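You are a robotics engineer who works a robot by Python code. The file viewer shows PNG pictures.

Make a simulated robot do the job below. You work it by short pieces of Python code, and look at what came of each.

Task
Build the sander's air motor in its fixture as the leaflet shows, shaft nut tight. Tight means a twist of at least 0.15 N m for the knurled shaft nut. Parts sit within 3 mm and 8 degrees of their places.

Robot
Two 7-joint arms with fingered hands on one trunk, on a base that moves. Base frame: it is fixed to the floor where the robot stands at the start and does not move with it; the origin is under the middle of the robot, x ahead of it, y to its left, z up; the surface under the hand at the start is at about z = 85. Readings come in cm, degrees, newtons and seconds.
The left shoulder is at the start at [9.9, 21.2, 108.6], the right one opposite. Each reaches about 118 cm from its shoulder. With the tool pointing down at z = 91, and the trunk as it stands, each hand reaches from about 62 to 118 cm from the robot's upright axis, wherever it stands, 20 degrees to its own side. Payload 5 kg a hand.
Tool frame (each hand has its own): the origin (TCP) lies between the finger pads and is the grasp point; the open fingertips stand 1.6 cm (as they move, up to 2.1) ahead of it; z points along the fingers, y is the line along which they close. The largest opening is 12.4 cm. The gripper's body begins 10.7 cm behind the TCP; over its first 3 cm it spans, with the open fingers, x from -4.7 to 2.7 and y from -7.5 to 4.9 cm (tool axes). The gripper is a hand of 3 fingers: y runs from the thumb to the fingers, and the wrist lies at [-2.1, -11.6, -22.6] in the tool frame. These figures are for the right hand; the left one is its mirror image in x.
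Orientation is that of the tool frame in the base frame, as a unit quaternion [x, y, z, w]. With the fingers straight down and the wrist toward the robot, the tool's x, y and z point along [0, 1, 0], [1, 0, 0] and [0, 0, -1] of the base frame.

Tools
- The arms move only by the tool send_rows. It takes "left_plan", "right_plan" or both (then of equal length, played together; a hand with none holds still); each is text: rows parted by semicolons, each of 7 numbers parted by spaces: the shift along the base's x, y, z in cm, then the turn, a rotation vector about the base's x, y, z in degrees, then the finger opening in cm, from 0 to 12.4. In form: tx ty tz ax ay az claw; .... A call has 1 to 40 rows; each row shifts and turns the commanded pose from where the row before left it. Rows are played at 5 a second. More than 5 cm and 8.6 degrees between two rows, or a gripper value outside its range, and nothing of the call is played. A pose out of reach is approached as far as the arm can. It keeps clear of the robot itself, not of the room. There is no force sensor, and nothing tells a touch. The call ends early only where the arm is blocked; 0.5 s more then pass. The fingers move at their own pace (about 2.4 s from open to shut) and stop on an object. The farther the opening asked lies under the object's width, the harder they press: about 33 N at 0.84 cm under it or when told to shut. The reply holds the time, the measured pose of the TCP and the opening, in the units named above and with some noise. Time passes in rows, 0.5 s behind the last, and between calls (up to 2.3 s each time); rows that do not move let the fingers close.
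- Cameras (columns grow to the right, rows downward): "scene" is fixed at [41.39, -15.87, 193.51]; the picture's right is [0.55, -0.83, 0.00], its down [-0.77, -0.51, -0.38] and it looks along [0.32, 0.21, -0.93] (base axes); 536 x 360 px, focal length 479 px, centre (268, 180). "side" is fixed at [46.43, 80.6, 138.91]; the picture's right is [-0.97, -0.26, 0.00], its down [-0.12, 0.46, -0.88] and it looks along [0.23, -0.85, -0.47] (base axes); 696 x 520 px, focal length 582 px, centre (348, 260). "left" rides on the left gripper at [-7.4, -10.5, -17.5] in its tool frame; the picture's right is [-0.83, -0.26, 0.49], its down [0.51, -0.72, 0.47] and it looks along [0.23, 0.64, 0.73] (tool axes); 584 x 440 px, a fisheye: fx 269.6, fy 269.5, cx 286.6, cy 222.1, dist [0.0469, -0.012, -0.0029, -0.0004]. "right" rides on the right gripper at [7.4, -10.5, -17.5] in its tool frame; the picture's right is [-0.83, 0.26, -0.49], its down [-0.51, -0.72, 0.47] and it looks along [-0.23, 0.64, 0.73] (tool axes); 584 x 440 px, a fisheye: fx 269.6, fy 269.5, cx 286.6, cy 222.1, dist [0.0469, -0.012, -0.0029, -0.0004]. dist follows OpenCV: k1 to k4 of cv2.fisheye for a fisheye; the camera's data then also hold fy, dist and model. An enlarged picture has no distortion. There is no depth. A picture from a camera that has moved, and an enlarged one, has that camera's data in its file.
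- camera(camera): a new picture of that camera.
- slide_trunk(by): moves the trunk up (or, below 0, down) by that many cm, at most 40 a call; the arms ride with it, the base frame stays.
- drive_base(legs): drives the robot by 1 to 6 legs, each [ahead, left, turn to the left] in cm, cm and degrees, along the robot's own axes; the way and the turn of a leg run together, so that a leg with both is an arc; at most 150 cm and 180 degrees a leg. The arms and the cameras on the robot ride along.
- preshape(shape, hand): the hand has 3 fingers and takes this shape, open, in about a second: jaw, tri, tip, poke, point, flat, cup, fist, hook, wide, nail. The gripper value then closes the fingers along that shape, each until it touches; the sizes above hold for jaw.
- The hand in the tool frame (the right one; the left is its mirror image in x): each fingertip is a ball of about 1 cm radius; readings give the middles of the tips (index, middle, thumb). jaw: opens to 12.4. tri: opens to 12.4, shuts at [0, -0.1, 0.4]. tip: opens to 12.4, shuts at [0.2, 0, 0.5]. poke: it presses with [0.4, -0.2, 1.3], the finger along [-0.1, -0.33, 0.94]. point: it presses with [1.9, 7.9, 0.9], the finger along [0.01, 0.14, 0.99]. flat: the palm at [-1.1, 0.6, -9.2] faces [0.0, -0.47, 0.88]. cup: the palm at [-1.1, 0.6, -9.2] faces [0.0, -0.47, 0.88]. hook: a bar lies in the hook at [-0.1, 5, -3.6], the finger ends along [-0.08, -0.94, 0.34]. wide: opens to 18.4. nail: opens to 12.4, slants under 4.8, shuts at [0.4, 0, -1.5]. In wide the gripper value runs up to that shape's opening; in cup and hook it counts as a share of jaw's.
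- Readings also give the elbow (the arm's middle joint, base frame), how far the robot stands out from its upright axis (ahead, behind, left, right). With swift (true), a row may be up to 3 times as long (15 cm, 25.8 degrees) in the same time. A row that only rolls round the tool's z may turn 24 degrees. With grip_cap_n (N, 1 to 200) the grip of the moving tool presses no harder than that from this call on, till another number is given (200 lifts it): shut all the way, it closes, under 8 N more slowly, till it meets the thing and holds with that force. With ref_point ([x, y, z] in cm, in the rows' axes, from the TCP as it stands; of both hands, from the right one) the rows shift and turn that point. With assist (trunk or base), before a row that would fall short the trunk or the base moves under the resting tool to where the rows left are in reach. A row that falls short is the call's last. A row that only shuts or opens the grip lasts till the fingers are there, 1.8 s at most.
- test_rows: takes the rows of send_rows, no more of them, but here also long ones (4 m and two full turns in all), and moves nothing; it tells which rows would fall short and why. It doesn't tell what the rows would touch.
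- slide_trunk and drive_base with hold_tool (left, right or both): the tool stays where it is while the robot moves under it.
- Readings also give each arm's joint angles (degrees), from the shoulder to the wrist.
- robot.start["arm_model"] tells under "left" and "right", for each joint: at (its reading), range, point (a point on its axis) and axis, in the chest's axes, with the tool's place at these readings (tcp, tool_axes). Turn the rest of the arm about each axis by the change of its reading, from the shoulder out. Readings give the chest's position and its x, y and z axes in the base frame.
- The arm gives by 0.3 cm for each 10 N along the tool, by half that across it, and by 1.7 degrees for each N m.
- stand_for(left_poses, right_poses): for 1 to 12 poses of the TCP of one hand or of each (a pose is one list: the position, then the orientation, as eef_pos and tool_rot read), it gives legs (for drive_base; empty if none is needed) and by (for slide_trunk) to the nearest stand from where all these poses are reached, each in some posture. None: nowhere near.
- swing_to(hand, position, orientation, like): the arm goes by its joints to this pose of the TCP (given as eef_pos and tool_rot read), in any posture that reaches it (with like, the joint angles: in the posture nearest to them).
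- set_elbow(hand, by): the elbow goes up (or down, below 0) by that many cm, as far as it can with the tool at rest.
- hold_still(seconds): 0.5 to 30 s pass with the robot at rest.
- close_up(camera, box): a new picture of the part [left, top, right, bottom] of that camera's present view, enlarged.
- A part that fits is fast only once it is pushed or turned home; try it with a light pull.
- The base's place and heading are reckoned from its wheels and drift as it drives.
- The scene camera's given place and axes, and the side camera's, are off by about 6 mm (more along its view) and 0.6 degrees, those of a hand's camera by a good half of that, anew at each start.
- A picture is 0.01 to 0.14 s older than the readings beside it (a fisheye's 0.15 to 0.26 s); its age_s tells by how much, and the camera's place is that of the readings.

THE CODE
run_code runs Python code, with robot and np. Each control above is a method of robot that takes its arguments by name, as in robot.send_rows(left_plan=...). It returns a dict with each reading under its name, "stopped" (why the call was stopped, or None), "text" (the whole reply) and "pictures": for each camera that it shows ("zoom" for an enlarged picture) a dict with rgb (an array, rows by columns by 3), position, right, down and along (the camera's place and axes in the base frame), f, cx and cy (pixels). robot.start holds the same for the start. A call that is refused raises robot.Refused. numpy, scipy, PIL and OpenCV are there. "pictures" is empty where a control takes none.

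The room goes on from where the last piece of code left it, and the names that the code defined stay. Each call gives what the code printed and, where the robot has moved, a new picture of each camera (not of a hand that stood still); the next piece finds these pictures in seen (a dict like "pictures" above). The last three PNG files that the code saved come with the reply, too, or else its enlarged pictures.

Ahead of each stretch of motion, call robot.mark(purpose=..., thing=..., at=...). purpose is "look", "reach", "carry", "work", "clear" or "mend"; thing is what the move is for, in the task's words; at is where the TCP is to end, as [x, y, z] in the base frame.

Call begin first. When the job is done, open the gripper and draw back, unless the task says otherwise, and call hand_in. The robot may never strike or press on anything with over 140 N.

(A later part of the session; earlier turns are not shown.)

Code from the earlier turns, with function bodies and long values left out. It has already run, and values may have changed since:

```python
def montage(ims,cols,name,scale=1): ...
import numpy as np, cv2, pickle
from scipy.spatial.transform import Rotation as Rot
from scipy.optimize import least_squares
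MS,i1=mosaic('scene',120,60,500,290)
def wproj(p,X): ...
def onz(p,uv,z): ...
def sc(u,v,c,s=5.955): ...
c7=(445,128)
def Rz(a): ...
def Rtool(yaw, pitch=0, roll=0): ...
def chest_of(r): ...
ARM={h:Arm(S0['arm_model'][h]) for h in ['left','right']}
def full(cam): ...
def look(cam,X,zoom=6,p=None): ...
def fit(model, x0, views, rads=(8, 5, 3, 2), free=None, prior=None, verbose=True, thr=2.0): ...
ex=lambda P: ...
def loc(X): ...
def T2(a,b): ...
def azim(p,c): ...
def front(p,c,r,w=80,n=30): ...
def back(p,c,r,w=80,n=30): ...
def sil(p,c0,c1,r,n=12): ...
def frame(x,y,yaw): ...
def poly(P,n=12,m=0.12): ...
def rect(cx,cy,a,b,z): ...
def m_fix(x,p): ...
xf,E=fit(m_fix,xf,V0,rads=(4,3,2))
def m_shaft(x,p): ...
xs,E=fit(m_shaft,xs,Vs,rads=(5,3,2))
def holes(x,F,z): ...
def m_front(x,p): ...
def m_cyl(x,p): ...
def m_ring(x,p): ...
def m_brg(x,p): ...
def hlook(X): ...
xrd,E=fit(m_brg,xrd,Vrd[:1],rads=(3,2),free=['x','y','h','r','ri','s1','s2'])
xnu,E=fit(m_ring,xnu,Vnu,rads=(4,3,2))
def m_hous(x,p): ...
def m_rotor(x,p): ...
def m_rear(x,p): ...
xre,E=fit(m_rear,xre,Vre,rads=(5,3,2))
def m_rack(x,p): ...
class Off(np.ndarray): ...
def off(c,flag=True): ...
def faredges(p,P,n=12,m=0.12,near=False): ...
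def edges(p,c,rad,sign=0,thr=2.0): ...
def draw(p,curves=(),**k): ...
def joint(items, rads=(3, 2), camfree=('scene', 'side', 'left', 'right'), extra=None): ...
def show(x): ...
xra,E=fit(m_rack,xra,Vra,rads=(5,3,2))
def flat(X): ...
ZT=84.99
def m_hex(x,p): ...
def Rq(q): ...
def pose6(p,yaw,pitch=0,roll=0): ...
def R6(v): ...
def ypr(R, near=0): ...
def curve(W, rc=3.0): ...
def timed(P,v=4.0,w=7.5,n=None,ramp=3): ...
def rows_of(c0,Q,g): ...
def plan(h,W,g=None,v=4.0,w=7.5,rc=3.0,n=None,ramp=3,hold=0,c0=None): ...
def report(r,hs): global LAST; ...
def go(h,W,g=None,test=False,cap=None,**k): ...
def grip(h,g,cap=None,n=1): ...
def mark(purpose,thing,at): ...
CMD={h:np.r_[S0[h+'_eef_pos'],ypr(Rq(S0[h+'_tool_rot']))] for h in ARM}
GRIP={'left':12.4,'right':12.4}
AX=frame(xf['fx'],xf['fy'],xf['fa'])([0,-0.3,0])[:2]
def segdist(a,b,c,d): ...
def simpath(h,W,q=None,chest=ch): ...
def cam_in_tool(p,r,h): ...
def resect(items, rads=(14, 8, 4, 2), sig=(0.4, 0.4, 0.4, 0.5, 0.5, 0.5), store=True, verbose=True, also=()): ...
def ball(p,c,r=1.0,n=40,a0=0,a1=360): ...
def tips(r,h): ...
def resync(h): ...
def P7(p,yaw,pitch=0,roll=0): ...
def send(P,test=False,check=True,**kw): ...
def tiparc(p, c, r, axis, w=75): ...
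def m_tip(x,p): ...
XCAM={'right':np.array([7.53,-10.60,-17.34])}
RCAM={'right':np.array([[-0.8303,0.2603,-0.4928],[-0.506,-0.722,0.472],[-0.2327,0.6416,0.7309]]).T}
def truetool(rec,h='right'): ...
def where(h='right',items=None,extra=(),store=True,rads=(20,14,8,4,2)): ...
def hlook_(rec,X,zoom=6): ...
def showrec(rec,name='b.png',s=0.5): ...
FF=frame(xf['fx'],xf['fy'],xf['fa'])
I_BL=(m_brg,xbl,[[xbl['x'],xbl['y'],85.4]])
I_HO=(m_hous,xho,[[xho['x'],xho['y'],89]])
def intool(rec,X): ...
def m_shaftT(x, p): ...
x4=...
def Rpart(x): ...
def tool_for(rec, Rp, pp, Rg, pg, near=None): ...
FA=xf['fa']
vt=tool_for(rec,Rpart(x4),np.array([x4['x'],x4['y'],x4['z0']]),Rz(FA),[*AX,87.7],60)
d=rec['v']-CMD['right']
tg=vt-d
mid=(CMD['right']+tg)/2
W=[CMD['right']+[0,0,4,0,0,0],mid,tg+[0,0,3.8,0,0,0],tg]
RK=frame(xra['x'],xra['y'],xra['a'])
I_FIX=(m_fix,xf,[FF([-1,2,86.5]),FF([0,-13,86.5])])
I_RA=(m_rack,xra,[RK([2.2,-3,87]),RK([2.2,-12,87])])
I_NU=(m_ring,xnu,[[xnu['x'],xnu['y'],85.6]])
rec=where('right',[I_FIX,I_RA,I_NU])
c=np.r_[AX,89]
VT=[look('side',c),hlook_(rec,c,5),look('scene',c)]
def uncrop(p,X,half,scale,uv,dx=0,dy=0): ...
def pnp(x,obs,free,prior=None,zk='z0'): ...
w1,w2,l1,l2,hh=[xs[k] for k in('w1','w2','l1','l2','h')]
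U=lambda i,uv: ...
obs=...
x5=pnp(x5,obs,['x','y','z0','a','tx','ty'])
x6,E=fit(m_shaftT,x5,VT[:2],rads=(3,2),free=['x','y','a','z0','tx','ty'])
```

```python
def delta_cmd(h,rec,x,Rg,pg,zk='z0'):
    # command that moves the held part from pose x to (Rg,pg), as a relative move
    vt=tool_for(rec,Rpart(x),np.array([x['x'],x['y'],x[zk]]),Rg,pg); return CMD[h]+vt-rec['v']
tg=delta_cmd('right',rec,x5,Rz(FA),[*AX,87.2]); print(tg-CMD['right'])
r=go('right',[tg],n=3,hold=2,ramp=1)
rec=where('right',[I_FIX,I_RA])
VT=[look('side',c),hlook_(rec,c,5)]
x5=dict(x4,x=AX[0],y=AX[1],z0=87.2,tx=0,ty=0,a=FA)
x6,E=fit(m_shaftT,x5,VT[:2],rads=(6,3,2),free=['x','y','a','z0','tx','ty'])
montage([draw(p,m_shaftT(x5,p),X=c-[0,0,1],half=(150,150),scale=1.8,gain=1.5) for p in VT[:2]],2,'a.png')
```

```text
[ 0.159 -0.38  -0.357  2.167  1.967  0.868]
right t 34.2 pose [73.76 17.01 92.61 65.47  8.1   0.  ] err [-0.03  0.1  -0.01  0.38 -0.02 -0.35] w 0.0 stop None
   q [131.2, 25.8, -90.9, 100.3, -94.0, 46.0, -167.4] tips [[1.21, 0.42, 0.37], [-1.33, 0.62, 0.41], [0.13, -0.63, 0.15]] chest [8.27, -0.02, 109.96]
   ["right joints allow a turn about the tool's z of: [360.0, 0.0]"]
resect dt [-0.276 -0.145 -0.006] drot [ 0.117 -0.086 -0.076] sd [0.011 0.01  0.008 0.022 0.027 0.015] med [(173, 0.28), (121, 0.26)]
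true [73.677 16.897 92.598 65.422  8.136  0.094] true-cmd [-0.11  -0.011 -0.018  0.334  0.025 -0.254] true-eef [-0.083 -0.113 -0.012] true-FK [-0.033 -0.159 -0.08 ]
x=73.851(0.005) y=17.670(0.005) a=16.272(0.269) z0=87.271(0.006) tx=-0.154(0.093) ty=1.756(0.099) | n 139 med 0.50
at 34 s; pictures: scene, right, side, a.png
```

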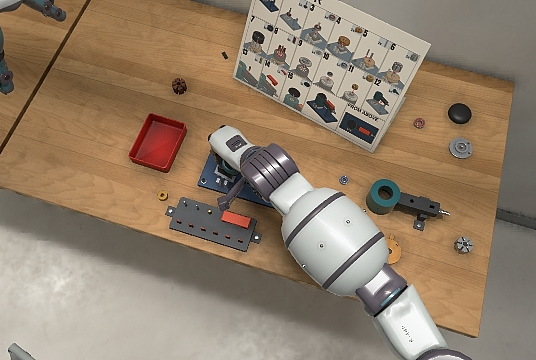

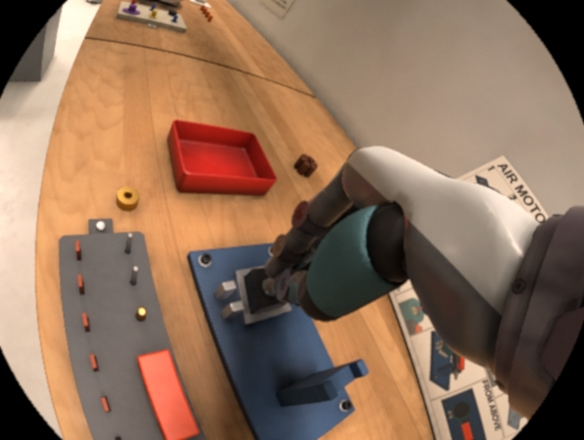

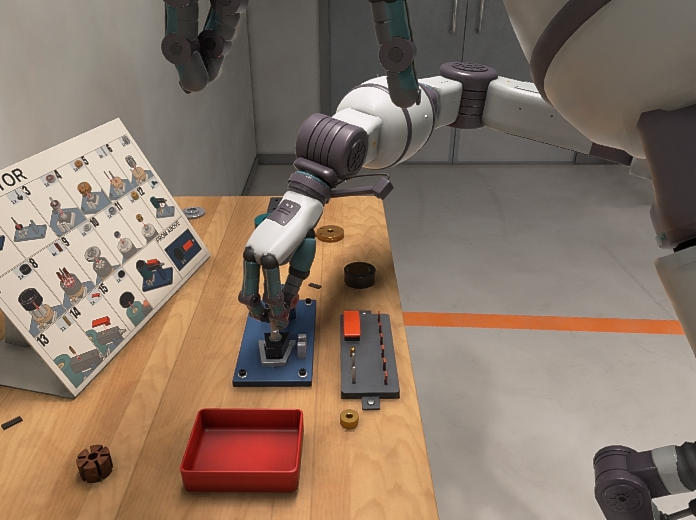

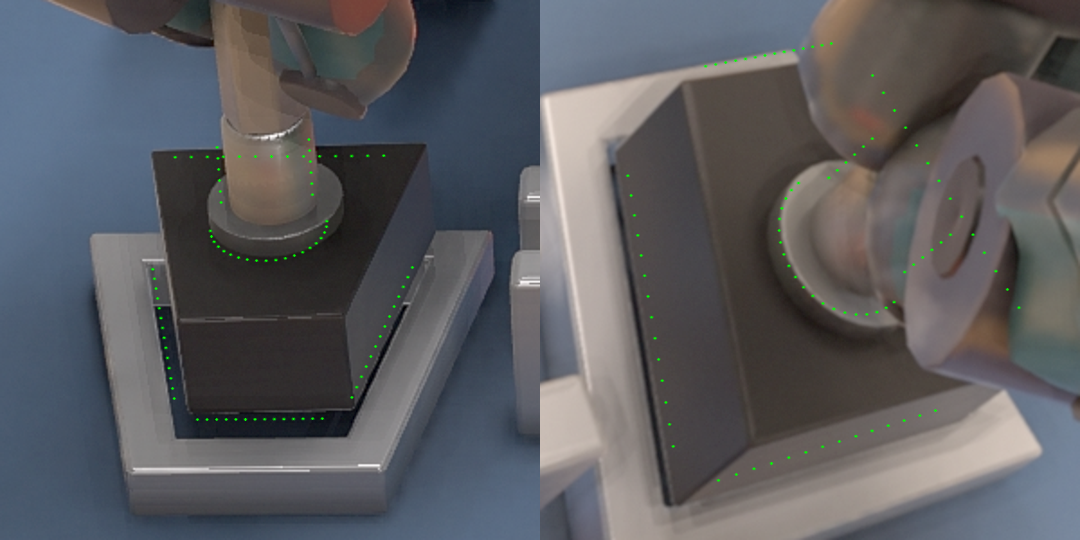

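```python
U=lambda i,uv:uncrop(VT[i],c-[0,0,1],(150,150),1.8,uv,540*i)
obs=[(VT[0],(w1,l1,0),U(0,(187,411))),(VT[0],(-w1,l1,0),U(0,(354,409))),(VT[0],(w1,l1,hh),U(0,(179,320))),(VT[0],(-w1,l1,hh),U(0,(346,316))),(VT[0],(w2,-l2,hh),U(0,(152,152))),(VT[0],(-w2,-l2,hh),U(0,(427,144))),
(VT[1],(-w1,l1,hh),U(1,(684,82))),(VT[1],(-w2,-l2,hh),U(1,(748,447))),(VT[1],(-w1,l1,0),U(1,(616,153))),(VT[1],(-w2,-l2,0),U(1,(675,505)))]
x5=pnp(x5,obs,['x','y','z0','a','tx','ty'])
tg=delta_cmd('right',rec,x5,Rz(FA),[*AX,87.15]); print(tg-CMD['right'])
# translation only: the tilt is small
tg=CMD['right']+[AX[0]-x5['x'],AX[1]-x5['y'],-0.05,0,0,0]; v0=rec['v'].copy()
r=go('right',[tg],n=1,hold=2,ramp=1)
rec=where('right',[I_FIX,I_RA]); print('moved',rec['v']-v0)
VT=[look('side',c),hlook_(rec,c,5)]
xg=dict(x4,x=AX[0],y=AX[1],z0=x5['z0']-0.05,tx=0,ty=0,a=FA)
montage([draw(p,m_shaftT(xg,p),X=c-[0,0,1],half=(150,150),scale=1.8,gain=1.5) for p in VT[:2]],2,'a.png')
```

```text
pnp {'x': np.float64(73.892), 'y': np.float64(17.522), 'z0': np.float64(87.223), 'a': np.float64(15.432), 'tx': np.float64(-1.1), 'ty': np.float64(1.225)} rms 0.85
[ 0.001  0.097 -0.091  0.754  1.509 -0.666]
right t 34.9 pose [73.91 17.27 92.59 65.46  8.07  0.11] err [ 0.02  0.16  0.02  0.37 -0.04 -0.23] w 0.0 stop None
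   q [131.1, 25.5, -90.9, 99.9, -94.0, 46.0, -167.5] tips [[1.21, 0.42, 0.37], [-1.33, 0.62, 0.41], [0.13, -0.63, 0.15]] chest [8.28, -0.02, 109.96]
   ["right joints allow a turn about the tool's z of: [360.0, 0.0]"]
resect dt [-0.305  0.035 -0.04 ] drot [ 0.106 -0.032 -0.053] sd [0.012 0.01  0.008 0.023 0.031 0.015] med [(180, 0.33), (115, 0.23)]
true [73.837 17.11  92.581 65.422  8.095  0.119] true-cmd [-0.057 -0.002  0.014  0.334 -0.016 -0.229] true-eef [-0.073 -0.16  -0.009] true-FK [-0.05  -0.146  0.001]
moved [ 0.16   0.213 -0.017  0.    -0.041  0.025]
at 35 s; pictures: scene, side, a.png
```

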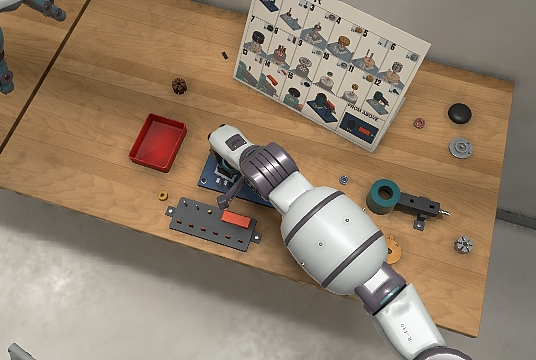

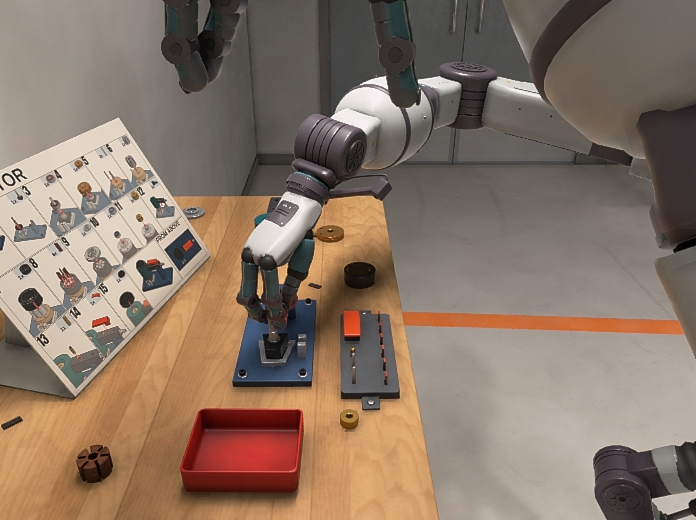

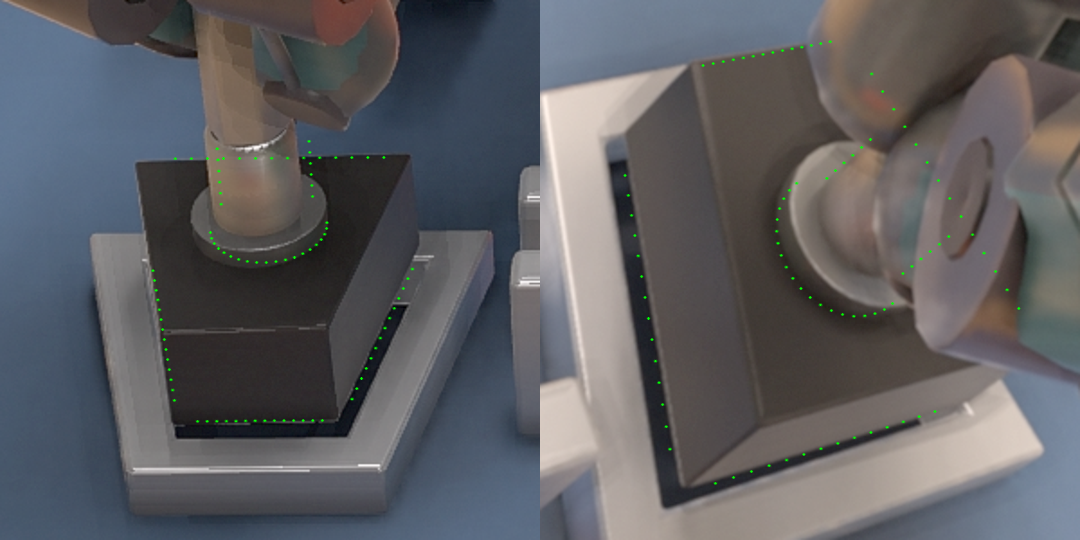

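```python
v0=rec['v'].copy()
W=[CMD['right']+[-0.04,-0.01,-0.1,0,0,0],CMD['right']+[-0.04,-0.01,-1.0,0,0,0]]
r=go('right',W,v=0.25,ramp=1,hold=2,rc=0.05)
rec=where('right',[I_FIX,I_RA]); print('moved',rec['v']-v0)
VT=[look('side',c),hlook_(rec,c,5)]
xg=dict(x4,x=AX[0],y=AX[1],z0=86.2,tx=0,ty=0,a=FA)
montage([draw(p,m_shaftT(xg,p),X=c-[0,0,1.5],half=(150,150),scale=1.5,gain=1.5) for p in VT[:2]],2,'a.png')
```

```text
right t 36.6 pose [73.88 17.21 91.47 65.47  8.1   0.  ] err [ 0.03  0.11 -0.1   0.38 -0.02 -0.35] w 0.0 stop None
   q [130.5, 25.6, -91.3, 100.2, -94.9, 45.5, -167.2] tips [[1.21, 0.42, 0.37], [-1.33, 0.62, 0.41], [0.13, -0.63, 0.15]] chest [8.27, -0.03, 109.96]
   ["right joints allow a turn about the tool's z of: [360.0, 0.0]"]
resect dt [-0.326 -0.015  0.1  ] drot [ 0.09  -0.11  -0.114] sd [0.01  0.009 0.008 0.02  0.027 0.015] med [(170, 0.24), (110, 0.22)]
true [73.769 17.061 91.627 65.411  8.158  0.104] true-cmd [-0.085 -0.041  0.061  0.323  0.047 -0.244] true-eef [-0.111 -0.149  0.157] true-FK [-0.002 -0.138  0.03 ]
moved [-0.068 -0.049 -0.953 -0.011  0.063 -0.015]
at 37 s; pictures: scene, right, side, a.png
```

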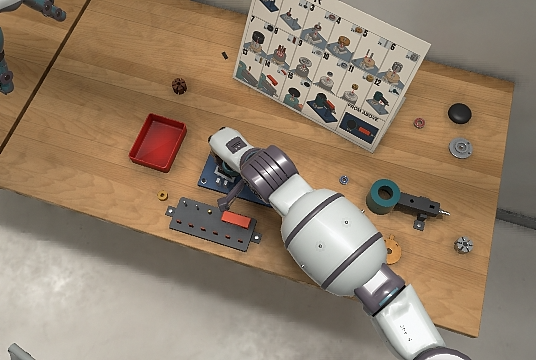

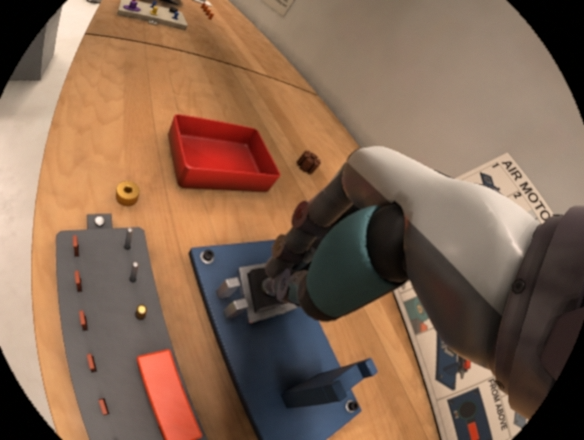

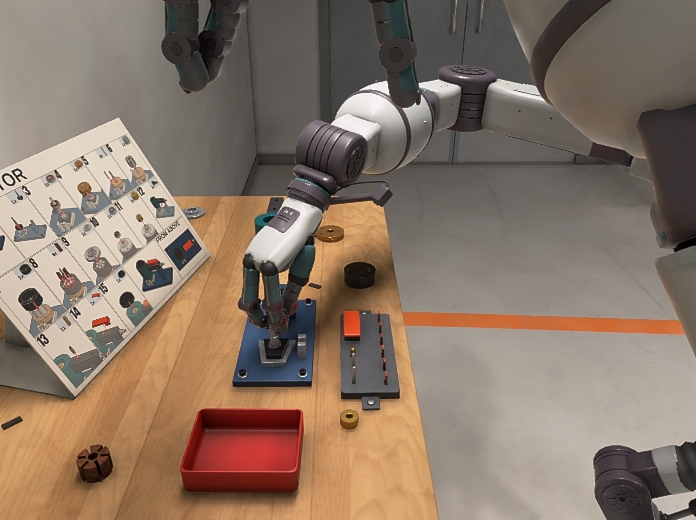

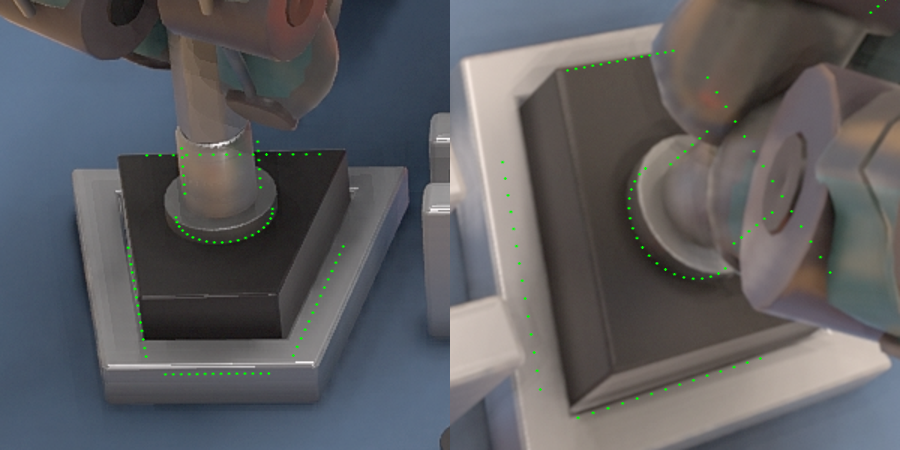

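```python
mark('clear','shaft',CMD['right']+[0,0,7,0,0,0])
r=grip('right',4.6,n=2)
c=onz(MS,sc(209,265,c7),85.78); xrd.update(x=c[0],y=c[1],z0=ZT,h=0.78)
xrd,E=fit(m_brg,xrd,[MS],rads=(3,2),free=['x','y','r','ri','s1','s2'])
RB=np.array([xrd['x'],xrd['y']])
up=CMD['right']+[0,0,7,0,0,0]
for yw in (-25,-15,-5,5):
    go('right',[up,pose6([90,-3,100],25),pose6([*RB,91],yw),pose6([*RB,86.5],yw,-1)],test=True,v=6,w=12)
VT=[look('side',[*AX,90])]
x7,E=fit(m_shaftT,xg,VT,rads=(4,2),free=['x','y','a'])
montage([draw(p,m_shaftT(xg,p),X=[*AX,90],half=(150,220),scale=1.2,gain=1.5) for p in VT[:2]],1,'a.png')
```

```text
right t 38.8 pose [73.75 17.12 91.55 65.47  8.1   0.  ] err [-0.1   0.02 -0.02  0.38 -0.02 -0.35] w 4.69 stop None
   q [130.4, 25.6, -91.3, 100.1, -94.8, 45.5, -167.3] tips [[1.18, 3.27, 0.52], [-1.16, 3.35, 0.45], [-0.01, -3.46, 0.4]] chest [8.26, -0.03, 109.96]
   ["right joints allow a turn about the tool's z of: [360.0, 0.0]"]
x=112.255(0.005) y=-14.886(0.004) r=1.387(0.005) ri=0.624(0.008) s1=1.189(0.006) s2=0.801(0.007) | n 132 med 0.12
14 rows: ok
14 rows: ok
14 rows: ok
14 rows: ok
x=74.019(0.006) y=17.687(0.009) a=13.442(0.577) | n 83 med 0.52
at 39 s; pictures: scene, right, side, a.png
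```

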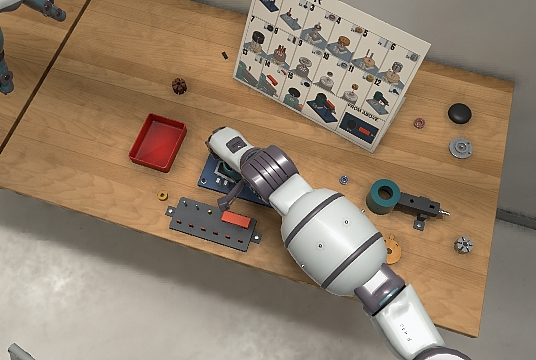

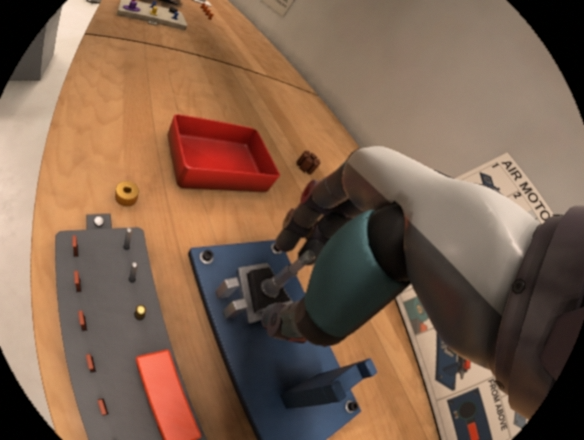

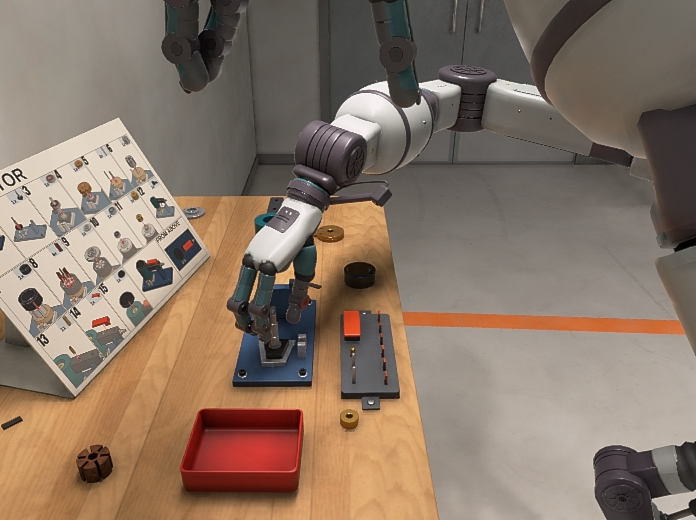

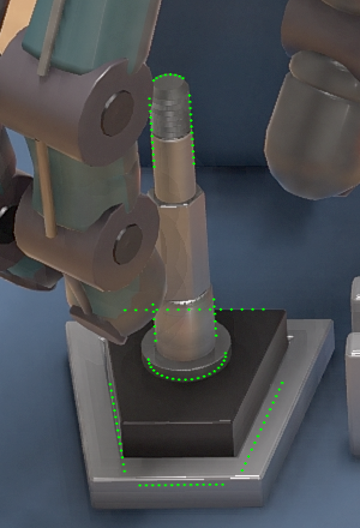

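```python
mark('reach','red bearing',[*RB,86.6])
W=[CMD['right']+[0,0,7.5,0,0,0],pose6([91,-15,99],10),pose6([RB[0]-1,RB[1],92],2),pose6([*RB,89.5],2,-1)]
r=go('right',W,g=4.6,rc=[2.5,7,2],hold=2)
I_RE=(m_rear,xre,[[xre['x'],xre['y'],85.5]])
rec=where('right',[(m_brg,xrd,[[*RB,85.4]]),I_RE,I_HO,I_BL]); showrec(rec)
```

```text
right t 43.6 pose [112.33 -14.79  89.43   2.27  -0.89  -0.06] err [ 0.07  0.1  -0.07  0.27  0.11 -0.06] w 4.69 stop None
   q [129.5, 9.5, -93.6, 25.0, -95.4, 56.5, -164.1] tips [[1.18, 3.27, 0.52], [-1.16, 3.35, 0.45], [-0.01, -3.46, 0.4]] chest [8.33, -0.04, 109.47]
   ["right joints allow a turn about the tool's z of: [30.0, 0.0]"]
resect dt [ 0.051 -0.153  0.023] drot [-0.01  -0.049 -0.07 ] sd [0.045 0.032 0.046 0.099 0.101 0.032] med [(125, 0.37), (139, 0.17)]
true [112.326 -14.978  89.496   2.167  -0.903  -0.059] true-cmd [ 0.071 -0.091 -0.004  0.167  0.097 -0.059] true-eef [-0.004 -0.188  0.066] true-FK [ 0.021 -0.209  0.121]
at 44 s; pictures: scene, right, side, b.png
```

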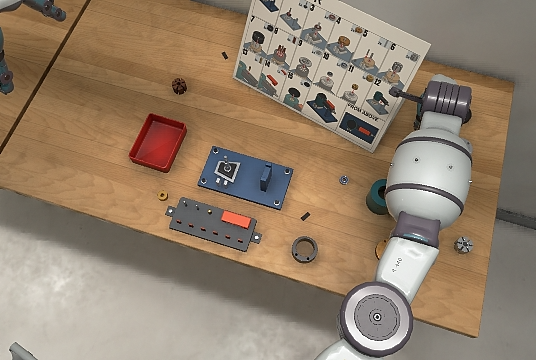

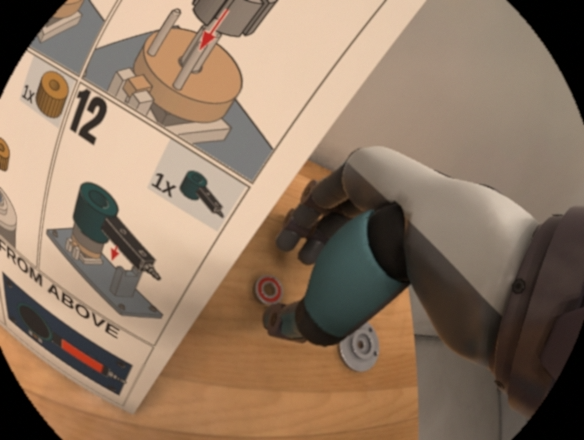

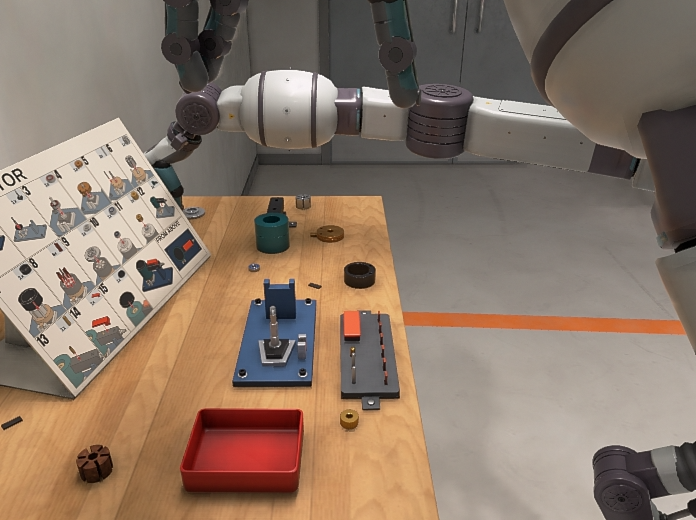

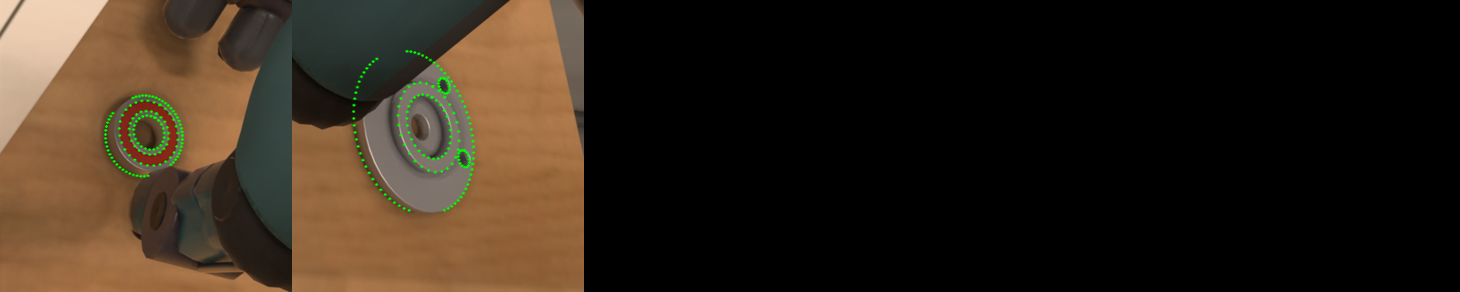

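```python
VT=[look('side',[*AX,90]),look('scene',[*AX,90])]
xsh,E=fit(m_shaftT,xg,VT,rads=(4,2),free=['x','y','a','z0','tx','ty'])
d=rec['v']-CMD['right']; d[3:]=0
tg=pose6(np.r_[RB,86.55]-Rtool(2)@[0,0.1,0],2,-0.5)-d
r=go('right',[tg],v=1.0,ramp=2,hold=2)
rec=where('right',[(m_brg,xrd,[[*RB,85.4]]),I_RE]); print(intool(rec,[*RB,85.78]))
p=hlook_(rec,[*RB,86]); tp=np.array(LAST['right_fingertips'])@rec['RT'].T+rec['p']; print(tp)
montage([draw(p,[ball(p,t) for t in tp]+m_brg(xrd,p),scale=0.9,gain=1.5)]+[draw(q,m_shaftT(xsh,q),X=[*AX,90],half=(130,210),scale=1.25) for q in VT],3,'a.png')
```

```text
x=74.010(0.009) y=17.733(0.007) a=15.974(0.404) z0=86.204(0.006) tx=0.313(0.082) ty=0.026(0.088) | n 186 med 0.37
right t 45.1 pose [112.12 -14.7   86.52   2.19  -0.24   0.09] err [ 0.04  0.1  -0.03  0.19  0.26  0.09] w 4.69 stop None
   q [127.9, 11.3, -94.4, 28.6, -96.6, 54.1, -161.3] tips [[1.18, 3.27, 0.52], [-1.16, 3.35, 0.45], [-0.01, -3.46, 0.4]] chest [8.28, -0.01, 109.5]
   ["right joints allow a turn about the tool's z of: [30.0, 0.0]"]
resect dt [-0.133 -0.028  0.063] drot [ 0.07   0.069 -0.102] sd [0.034 0.024 0.041 0.08  0.096 0.025] med [(127, 0.36), (150, 0.28)]
true [112.08  -14.886  86.694   2.261  -0.283   0.275] true-cmd [-0.005 -0.087  0.14   0.261  0.217  0.275] true-eef [-0.04  -0.186  0.174] true-FK [-0.046 -0.112  0.121]
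[-0.012  0.18   0.913]
[[115.298 -13.575  86.164]
 [115.471 -15.91   86.222]
 [108.621 -15.03   86.311]]
at 45 s; pictures: scene, right, side, a.png
```

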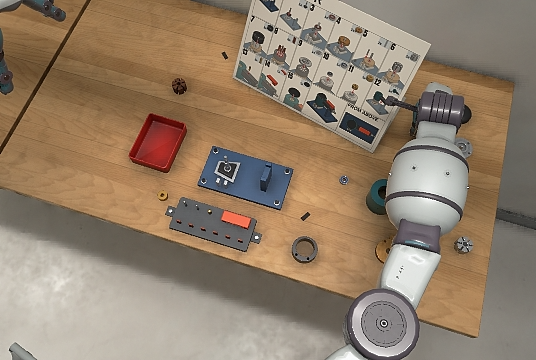

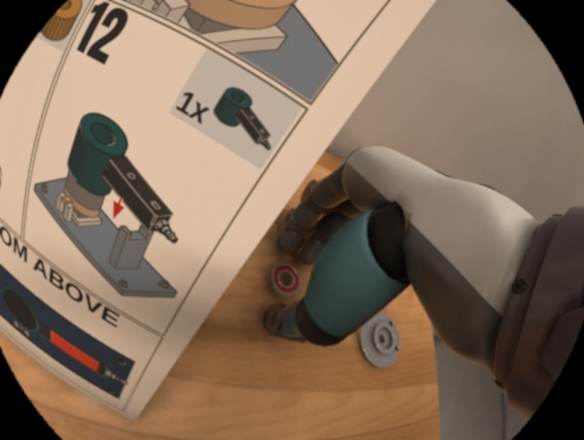

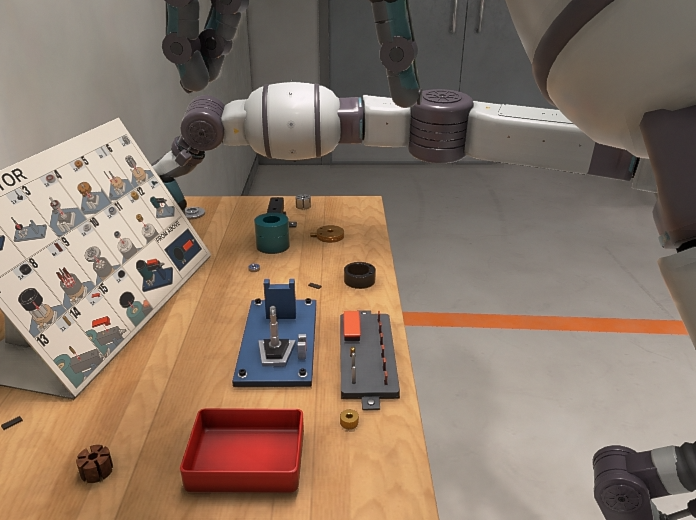

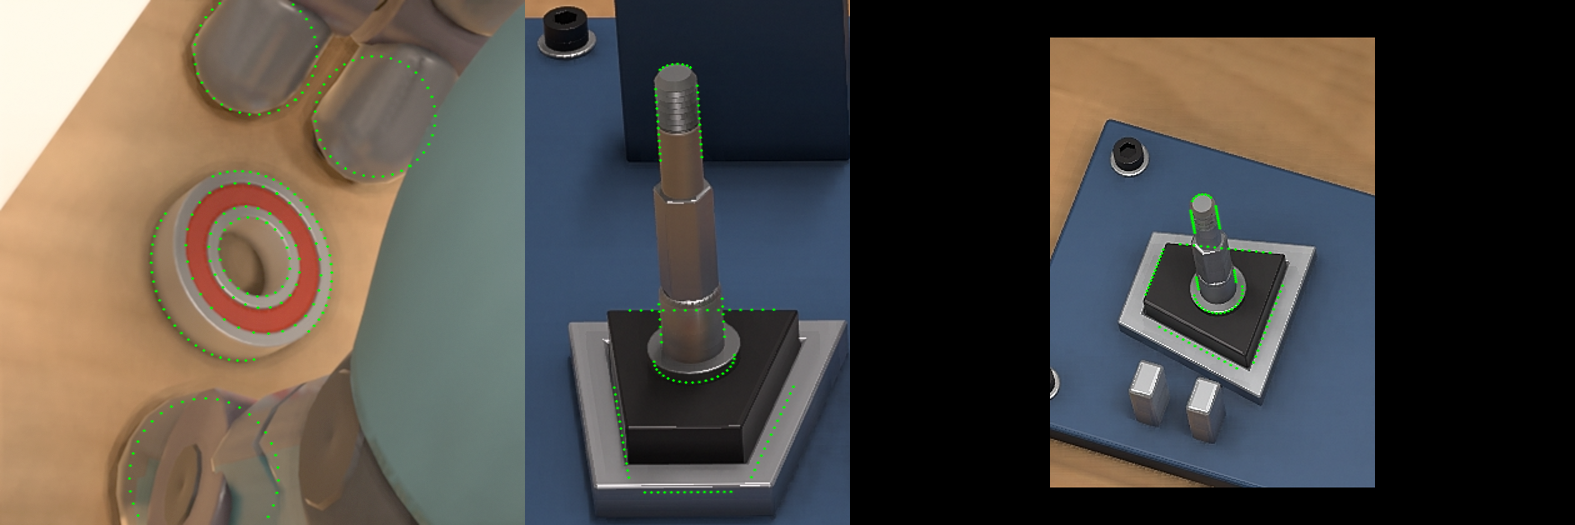

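```python
t2=CMD['right']+[0.05,0,-0.17,0,0,0]
r=send({'right':(np.array([t2,t2,t2]),np.array([3.4,3.4,3.4]))})
r=grip('right',0,cap=6,n=2)
rec=where('right',[I_RE,(m_brg,xrd,[[*RB,85.4]])],store=False)
p=hlook_(rec,[*RB,86]); tp=np.array(LAST['right_fingertips'])@rec['RT'].T+rec['p']; print(tp)
montage([draw(p,[ball(p,t) for t in tp]+m_brg(xrd,p),scale=0.9,gain=1.5)],1,'a.png')
```

```text
right t 46.2 pose [112.36 -14.76  86.61   2.19  -0.16   0.17] err [0.23 0.04 0.23 0.19 0.34 0.17] w 3.31 stop None
   q [127.9, 11.2, -94.3, 28.4, -96.5, 54.0, -161.4] tips [[1.25, 2.46, 0.43], [-1.2, 2.44, 0.35], [0.07, -2.1, 0.18]] chest [8.33, -0.02, 109.49]
   ["right joints allow a turn about the tool's z of: [30.0, 0.0]"]
right t 47.2 pose [112.26 -14.63  86.55   2.27   0.01   0.32] err [0.13 0.17 0.17 0.27 0.51 0.32] w 1.83 stop None
   q [127.9, 11.1, -94.3, 28.3, -96.6, 53.9, -161.4] tips [[1.16, 1.85, 0.61], [-1.21, 1.72, 0.5], [0.02, -2.21, 0.27]] chest [8.28, -0.02, 109.5]
   ["right joints allow a turn about the tool's z of: [30.0, 0.0]"]
resect dt [-0.082 -0.145  0.011] drot [ 0.152 -0.104  0.076] sd [0.048 0.035 0.058 0.111 0.128 0.038] med [(160, 0.4), (112, 0.55)]
true [112.255 -14.998  86.617   2.297  -0.077   0.457] true-cmd [ 0.121 -0.199  0.233  0.297  0.423  0.457] true-eef [-0.005 -0.368  0.067] true-FK [ 0.004 -0.349 -0.061]
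[[114.056 -13.76   86.014]
 [114.022 -16.134  86.105]
 [110.046 -15.064  86.35 ]]
at 47 s; pictures: scene, right, side, a.png
```

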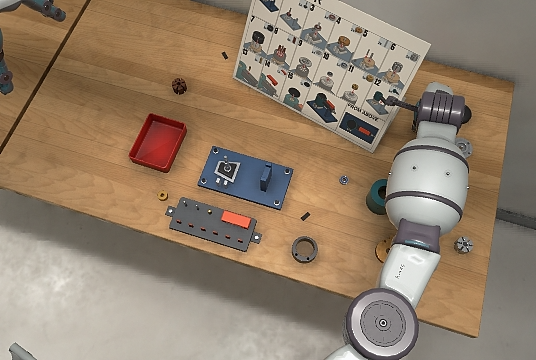

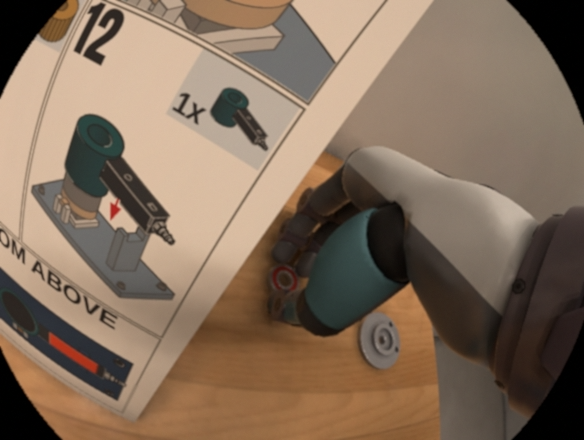

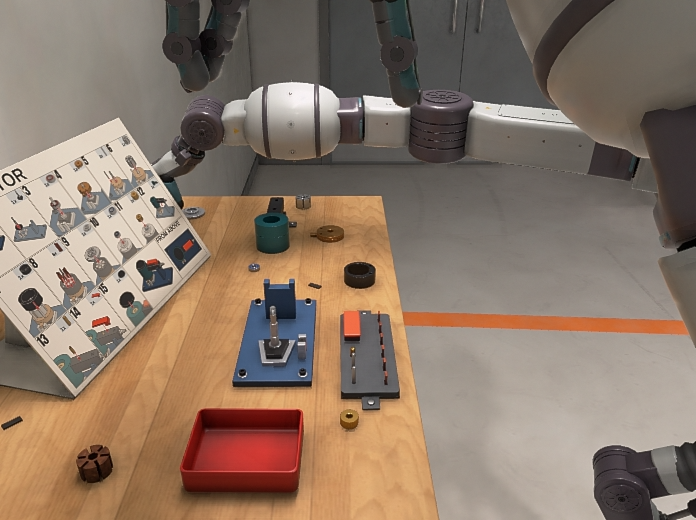

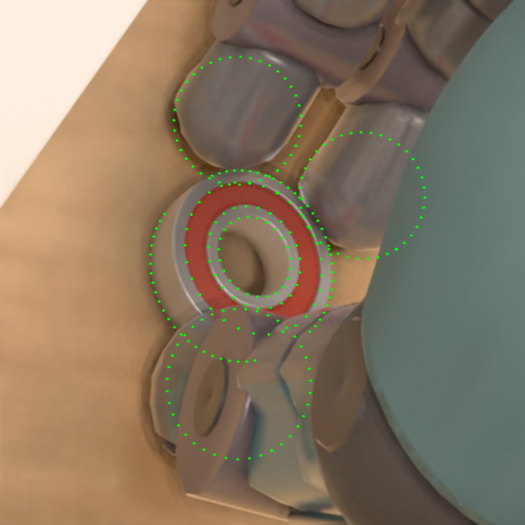

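```python
mark('carry','red bearing',[*AX,89.5])
r=grip('right',0,n=1)
r=go('right',[CMD['right']+[0,0,2.2,0,0,0]],v=0.7,ramp=2,hold=2)
rec=where('right',[I_RE],store=False)
def tilted(m,piv='z0'):
    def f(x,p):
        R=Rot.from_rotvec(np.radians([x['tx'],x['ty'],0])).as_matrix(); o=np.array([x['x'],x['y'],x[piv]])
        q=dict(p); q['t']=(p['t']-o)@R+o
        return [off((np.asarray(c)-o)@R.T+o,isinstance(c,Off)) for c in m(x,q)]
    return f
m_brgT=tilted(m_brg)
c=rec['p']+rec['RT']@[0,0.05,1.6]; p=hlook_(rec,c)
xb=dict(xrd,x=c[0],y=c[1],z0=c[2],tx=0,ty=0)
xb,E=fit(m_brgT,xb,[p],rads=(10,6,3,2),free=['x','y','z0','tx','ty'])
print('in tool',intool(rec,[xb['x'],xb['y'],xb['z0']]))
tp=np.array(LAST['right_fingertips'])@rec['RT'].T+rec['p']
montage([draw(p,[ball(p,t) for t in tp]+m_brgT(xb,p),scale=0.9,gain=1.5)],1,'a.png')
```

```text
right t 47.7 pose [112.28 -14.78  86.61   2.11  -0.32   0.17] err [0.15 0.02 0.23 0.11 0.18 0.17] w 1.69 stop None
   q [127.9, 11.1, -94.3, 28.2, -96.5, 54.1, -161.5] tips [[1.22, 1.85, 0.53], [-1.22, 1.57, 0.51], [-0.05, -2.11, 0.37]] chest [8.26, -0.02, 109.49]
   ["right joints allow a turn about the tool's z of: [30.0, 0.0]"]
right t 49.8 pose [112.26 -14.8   88.5    2.11  -0.4    0.09] err [ 0.13 -0.   -0.08  0.11  0.1   0.09] w 0.01 stop None
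   q [129.1, 11.0, -94.0, 28.1, -96.2, 55.5, -161.9] tips [[1.1, 0.51, 0.41], [-1.16, 0.44, 0.43], [-0.03, -0.85, 0.33]] chest [8.33, -0.02, 109.49]
   ["right joints allow a turn about the tool's z of: [30.0, 0.0]"]
resect dt [-0.043 -0.034  0.014] drot [-0.057 -0.071 -0.087] sd [0.075 0.045 0.065 0.143 0.118 0.105] med [(161, 0.21)]
true [112.184 -14.965  88.52    2.216  -0.418   0.134] true-cmd [ 0.05  -0.166 -0.064  0.216  0.082  0.134] true-eef [-0.076 -0.165  0.02 ] true-FK [ 0.043 -0.303 -0.05 ]
x=111.715(0.047) y=-14.439(0.036) z0=88.020(0.076) tx=10.301(0.877) ty=-12.289(0.766) | n 27 med 0.74
in tool [ 0.543 -0.445  0.504]
at 50 s; pictures: scene, right, side, a.png
```

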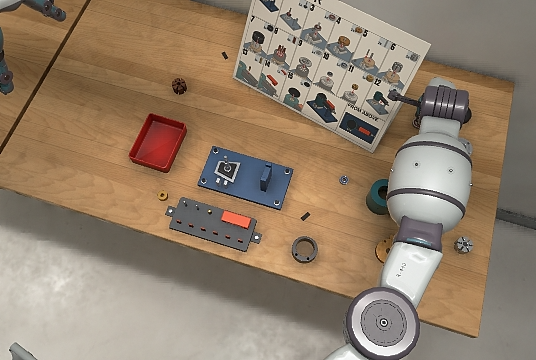

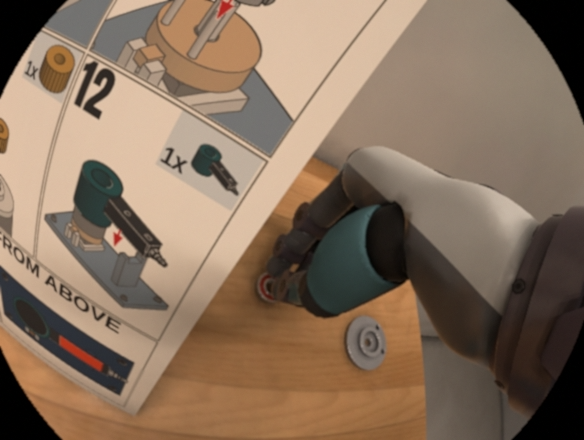

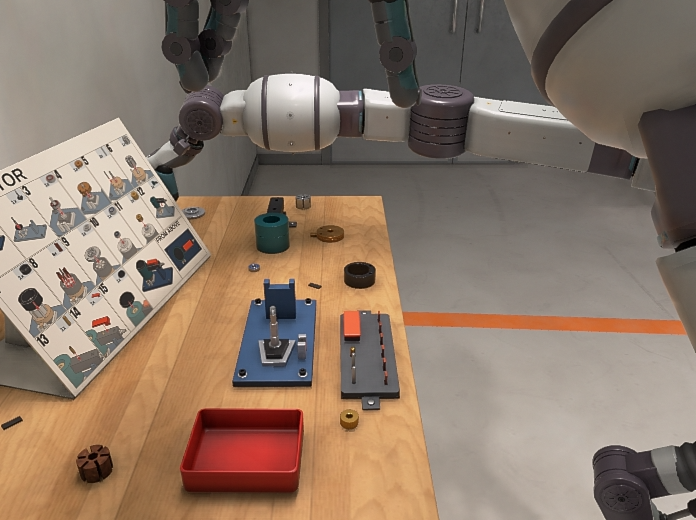

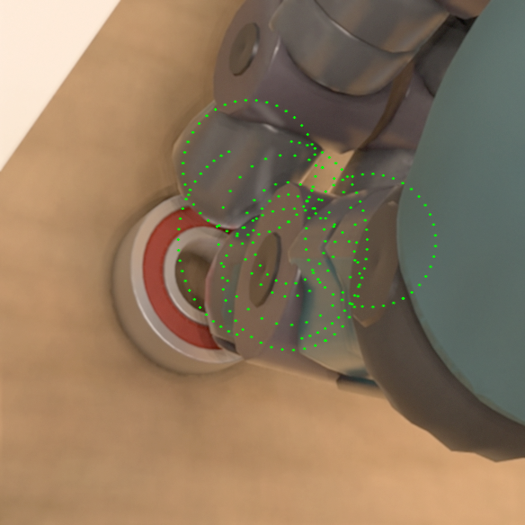

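```python
mark('mend','red bearing',[*RB,86.3])
r=robot.preshape(shape='nail',hand='right'); report(r,['right']); GRIP['right']=12.4
r=grip('right',3.8,n=2)
rec=where('right',[I_RE],store=False)
p=hlook_(rec,[*RB,86.8],5)
xb=dict(xrd); xb,E=fit(m_brg,xb,[p],rads=(10,6,3,2),free=['x','y'])
tp=np.array(LAST['right_fingertips'])@rec['RT'].T+rec['p']
montage([draw(p,[ball(p,t) for t in tp]+m_brg(xb,p),scale=1.2,gain=1.5)],1,'a.png')
```

```text
right t 50.7 pose [112.26 -14.8   88.5    2.11  -0.4    0.09] err [ 0.13 -0.   -0.08  0.11  0.1   0.09] w 11.34 stop None
   q [129.1, 11.0, -94.0, 28.1, -96.2, 55.4, -161.9] tips [[0.23, 6.85, 0.42], [-1.31, -0.58, -5.37], [0.0, -6.93, 0.32]] chest [8.33, -0.02, 109.49]
right t 53.3 pose [112.26 -14.81  88.49   2.27  -0.57   0.09] err [ 0.13 -0.01 -0.09  0.27 -0.07  0.09] w 3.79 stop None
   q [129.1, 11.0, -94.0, 28.1, -96.2, 55.4, -161.9] tips [[0.43, 2.77, -1.5], [-1.25, -0.43, -5.75], [0.3, -3.0, -1.65]] chest [8.33, -0.02, 109.49]
   ["right joints allow a turn about the tool's z of: [30.0, 0.0]"]
resect dt [-0.163  0.046  0.246] drot [0.086 0.045 0.141] sd [0.096 0.093 0.193 0.21  0.249 0.158] med [(86, 0.19)]
true [112.057 -14.799  88.702   2.451  -0.531   0.277] true-cmd [-0.078 -0.     0.118  0.451 -0.031  0.277] true-eef [-0.203  0.011  0.212] true-FK [-0.121 -0.152  0.112]
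x=112.295(0.005) y=-14.767(0.006) | n 52 med 0.70
at 53 s; pictures: scene, right, side, a.png
```

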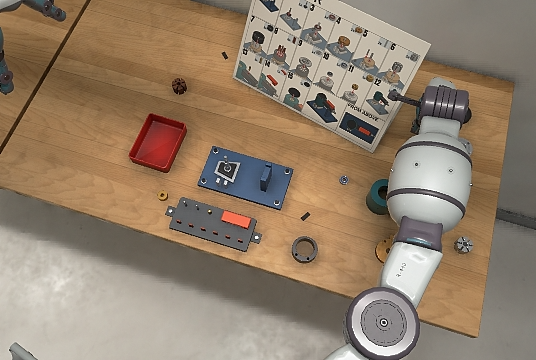

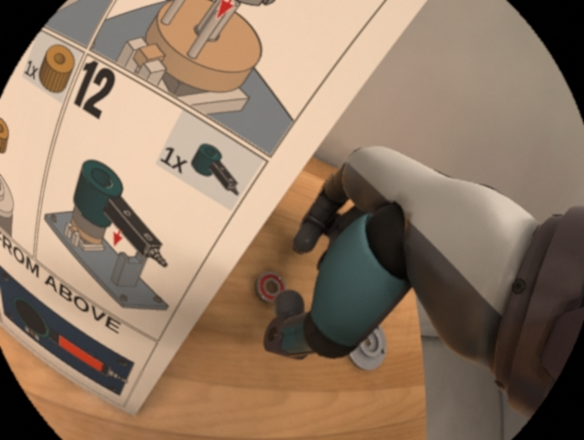

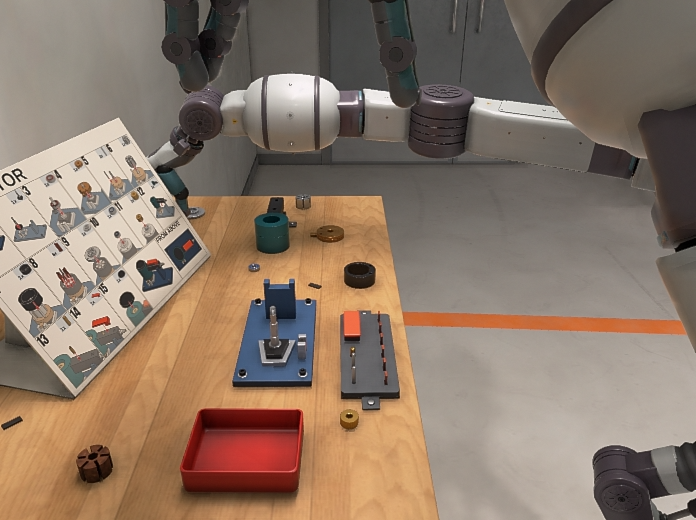

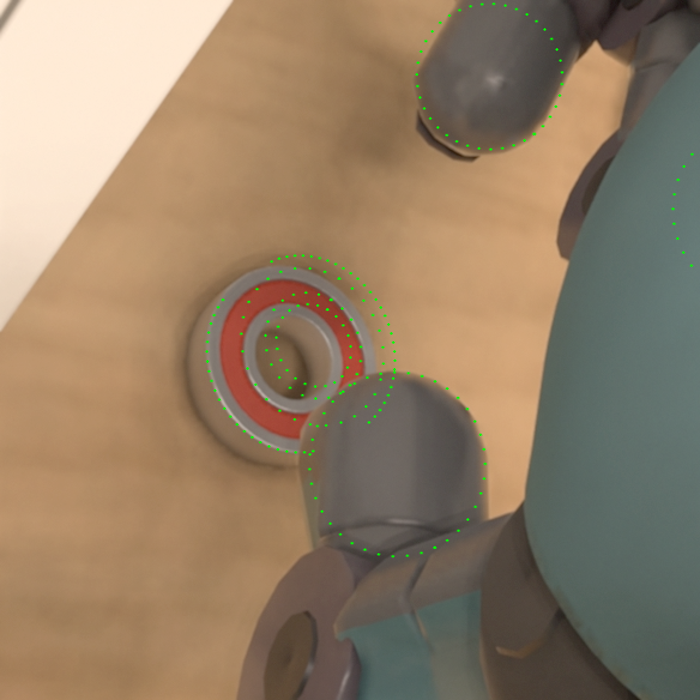

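```python
OFFK={'right':np.array([-0.03,-0.18,0.05])}; DROT={'right':np.array([0.03,-0.04,-0.09])}
def guess(h):
    pf=full(h); R=Rot.from_rotvec(np.radians(DROT[h])).as_matrix()@pf['R']; RT=R@RCAM[h].T
    pT=ARM[h].fk(LAST[h+'_joint angles'],chest_of(LAST))[0]+OFFK[h]
    pf['R']=R; pf['t']=pT+RT@XCAM[h]; return pf
def where(h='right',items=(),store=True,rads=(14,8,4,2),sig=(.12,.12,.12,.12,.12,.12),zoom=5):
    pf=guess(h); its=[]
    for m,x,Xs in items:
        vs=[]
        for X in Xs:
            uv=wproj(pf,X)[0]
            if 15<uv[0]<570 and 15<uv[1]<425 and (np.array(X)-pf['t'])@pf['R'][:,2]>0.45*np.linalg.norm(np.array(X)-pf['t']):
                z=look(h,X,zoom,pf); z['R'],z['t']=pf['R'],pf['t']; vs.append(z)
        if vs: its.append((m,x,vs))
    rec=resect(its,rads=rads,also=[pf],store=store,sig=np.array(sig)/3) if its else dict(cam=h,R=pf['R'],t=pf['t'])
    rec['its']=its; rec['pf']=pf
    pT,RT=truetool(rec,h); rec['p']=pT; rec['RT']=RT; rec['v']=np.r_[pT,ypr(RT,CMD[h][3])]
    print('true',rec['v'],'true-cmd',rec['v']-CMD[h],'true-FK',pT-ARM[h].fk(LAST[h+'_joint angles'],chest_of(LAST))[0])
    return rec
rec=where('right',[I_RE],store=False)
p=hlook_(rec,[*RB,86.8],5)
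def search(m,x,p,keys=('x','y'),span=0.6,step=0.1,rad=2):
    best=None
    for dx in np.arange(-span,span+1e-6,step):
        for dy in np.arange(-span,span+1e-6,step):
            y=dict(x); y[keys[0]]+=dx; y[keys[1]]+=dy
            s=sum(np.minimum(edges(q,c,rad)[3],15).sum() for q in (p if isinstance(p,list) else [p]) for c in m(y,q))
            if best is None or s>best[0]: best=(s,y)
    return best[1]
xb=search(m_brg,xrd,p,rad=3); xb,E=fit(m_brg,xb,[p],rads=(5,3,2),free=['x','y'])
print('in tool',intool(rec,[xb['x'],xb['y'],85.4]))
tp=np.array(LAST['right_fingertips'])@rec['RT'].T+rec['p']
montage([draw(p,[ball(p,t) for t in tp]+m_brg(xb,p),scale=0.8,gain=1.5)],1,'a.png')
```

```text
resect dt [ 0.026 -0.123 -0.11 ] drot [-0.009 -0.009  0.013] sd [0.03  0.042 0.05  0.058 0.053 0.06 ] med [(102, 0.2)]
true [112.178 -14.951  88.533   2.231  -0.44    0.208] true-cmd [ 0.043 -0.152 -0.051  0.231  0.06   0.208] true-FK [ 0.    -0.303 -0.058]
x=111.987(0.003) y=-14.644(0.004) | n 114 med 0.48
in tool [ 0.302 -0.155  3.135]
at 53 s; pictures: a.png
```

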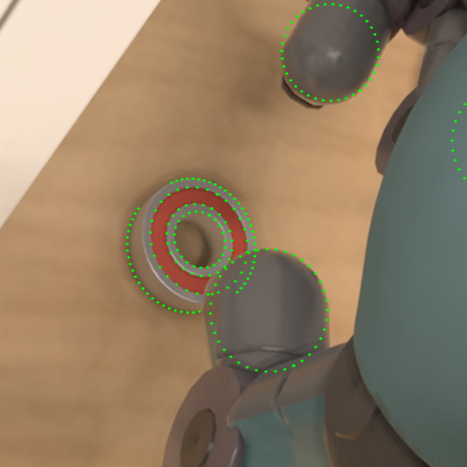

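```python
RB=np.array([xb['x'],xb['y']]); xrd.update(x=xb['x'],y=xb['y'])
tg=CMD['right']+[-0.02,-0.04,84.66-rec['p'][2],0,0,0]
r=go('right',[tg],v=1.0,ramp=3,hold=1)
rec=where('right',[I_RE,(m_brg,xrd,[[*RB,85.4]])],store=False)
p=hlook_(rec,[*RB,86.0],6); print('in tool',intool(rec,[*RB,85.4]))
tp=np.array(LAST['right_fingertips'])@rec['RT'].T+rec['p']; print(tp)
montage([draw(p,m_brg(xb,p),scale=1.0,gain=1.5)],1,'a.png')
```

```text
right t 55.1 pose [112.08 -14.9   84.6    2.27  -0.57   0.09] err [-0.03 -0.06 -0.11  0.27 -0.07  0.09] w 3.82 stop None
   q [126.8, 11.2, -94.4, 28.5, -97.0, 53.1, -161.2] tips [[0.43, 2.9, -1.41], [-1.25, -0.43, -5.75], [0.3, -3.0, -1.65]] chest [8.44, -0.12, 109.5]
   ["right joints allow a turn about the tool's z of: [30.0, 0.0]"]
resect dt [-0.158  0.048  0.05 ] drot [ 0.035 -0.051 -0.003] sd [0.03  0.013 0.021 0.076 0.048 0.024] med [(141, 0.3), (120, 0.34)]
true [112.089 -14.911  84.877   2.243  -0.464   0.176] true-cmd [-0.026 -0.072  0.166  0.243  0.036  0.176] true-FK [-0.173 -0.122  0.105]
in tool [ 0.272 -0.096 -0.521]
[[114.981 -14.371  86.265]
 [111.755 -16.192  90.627]
 [109.093 -14.733  86.552]]
at 55 s; pictures: scene, right, side, a.png
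```

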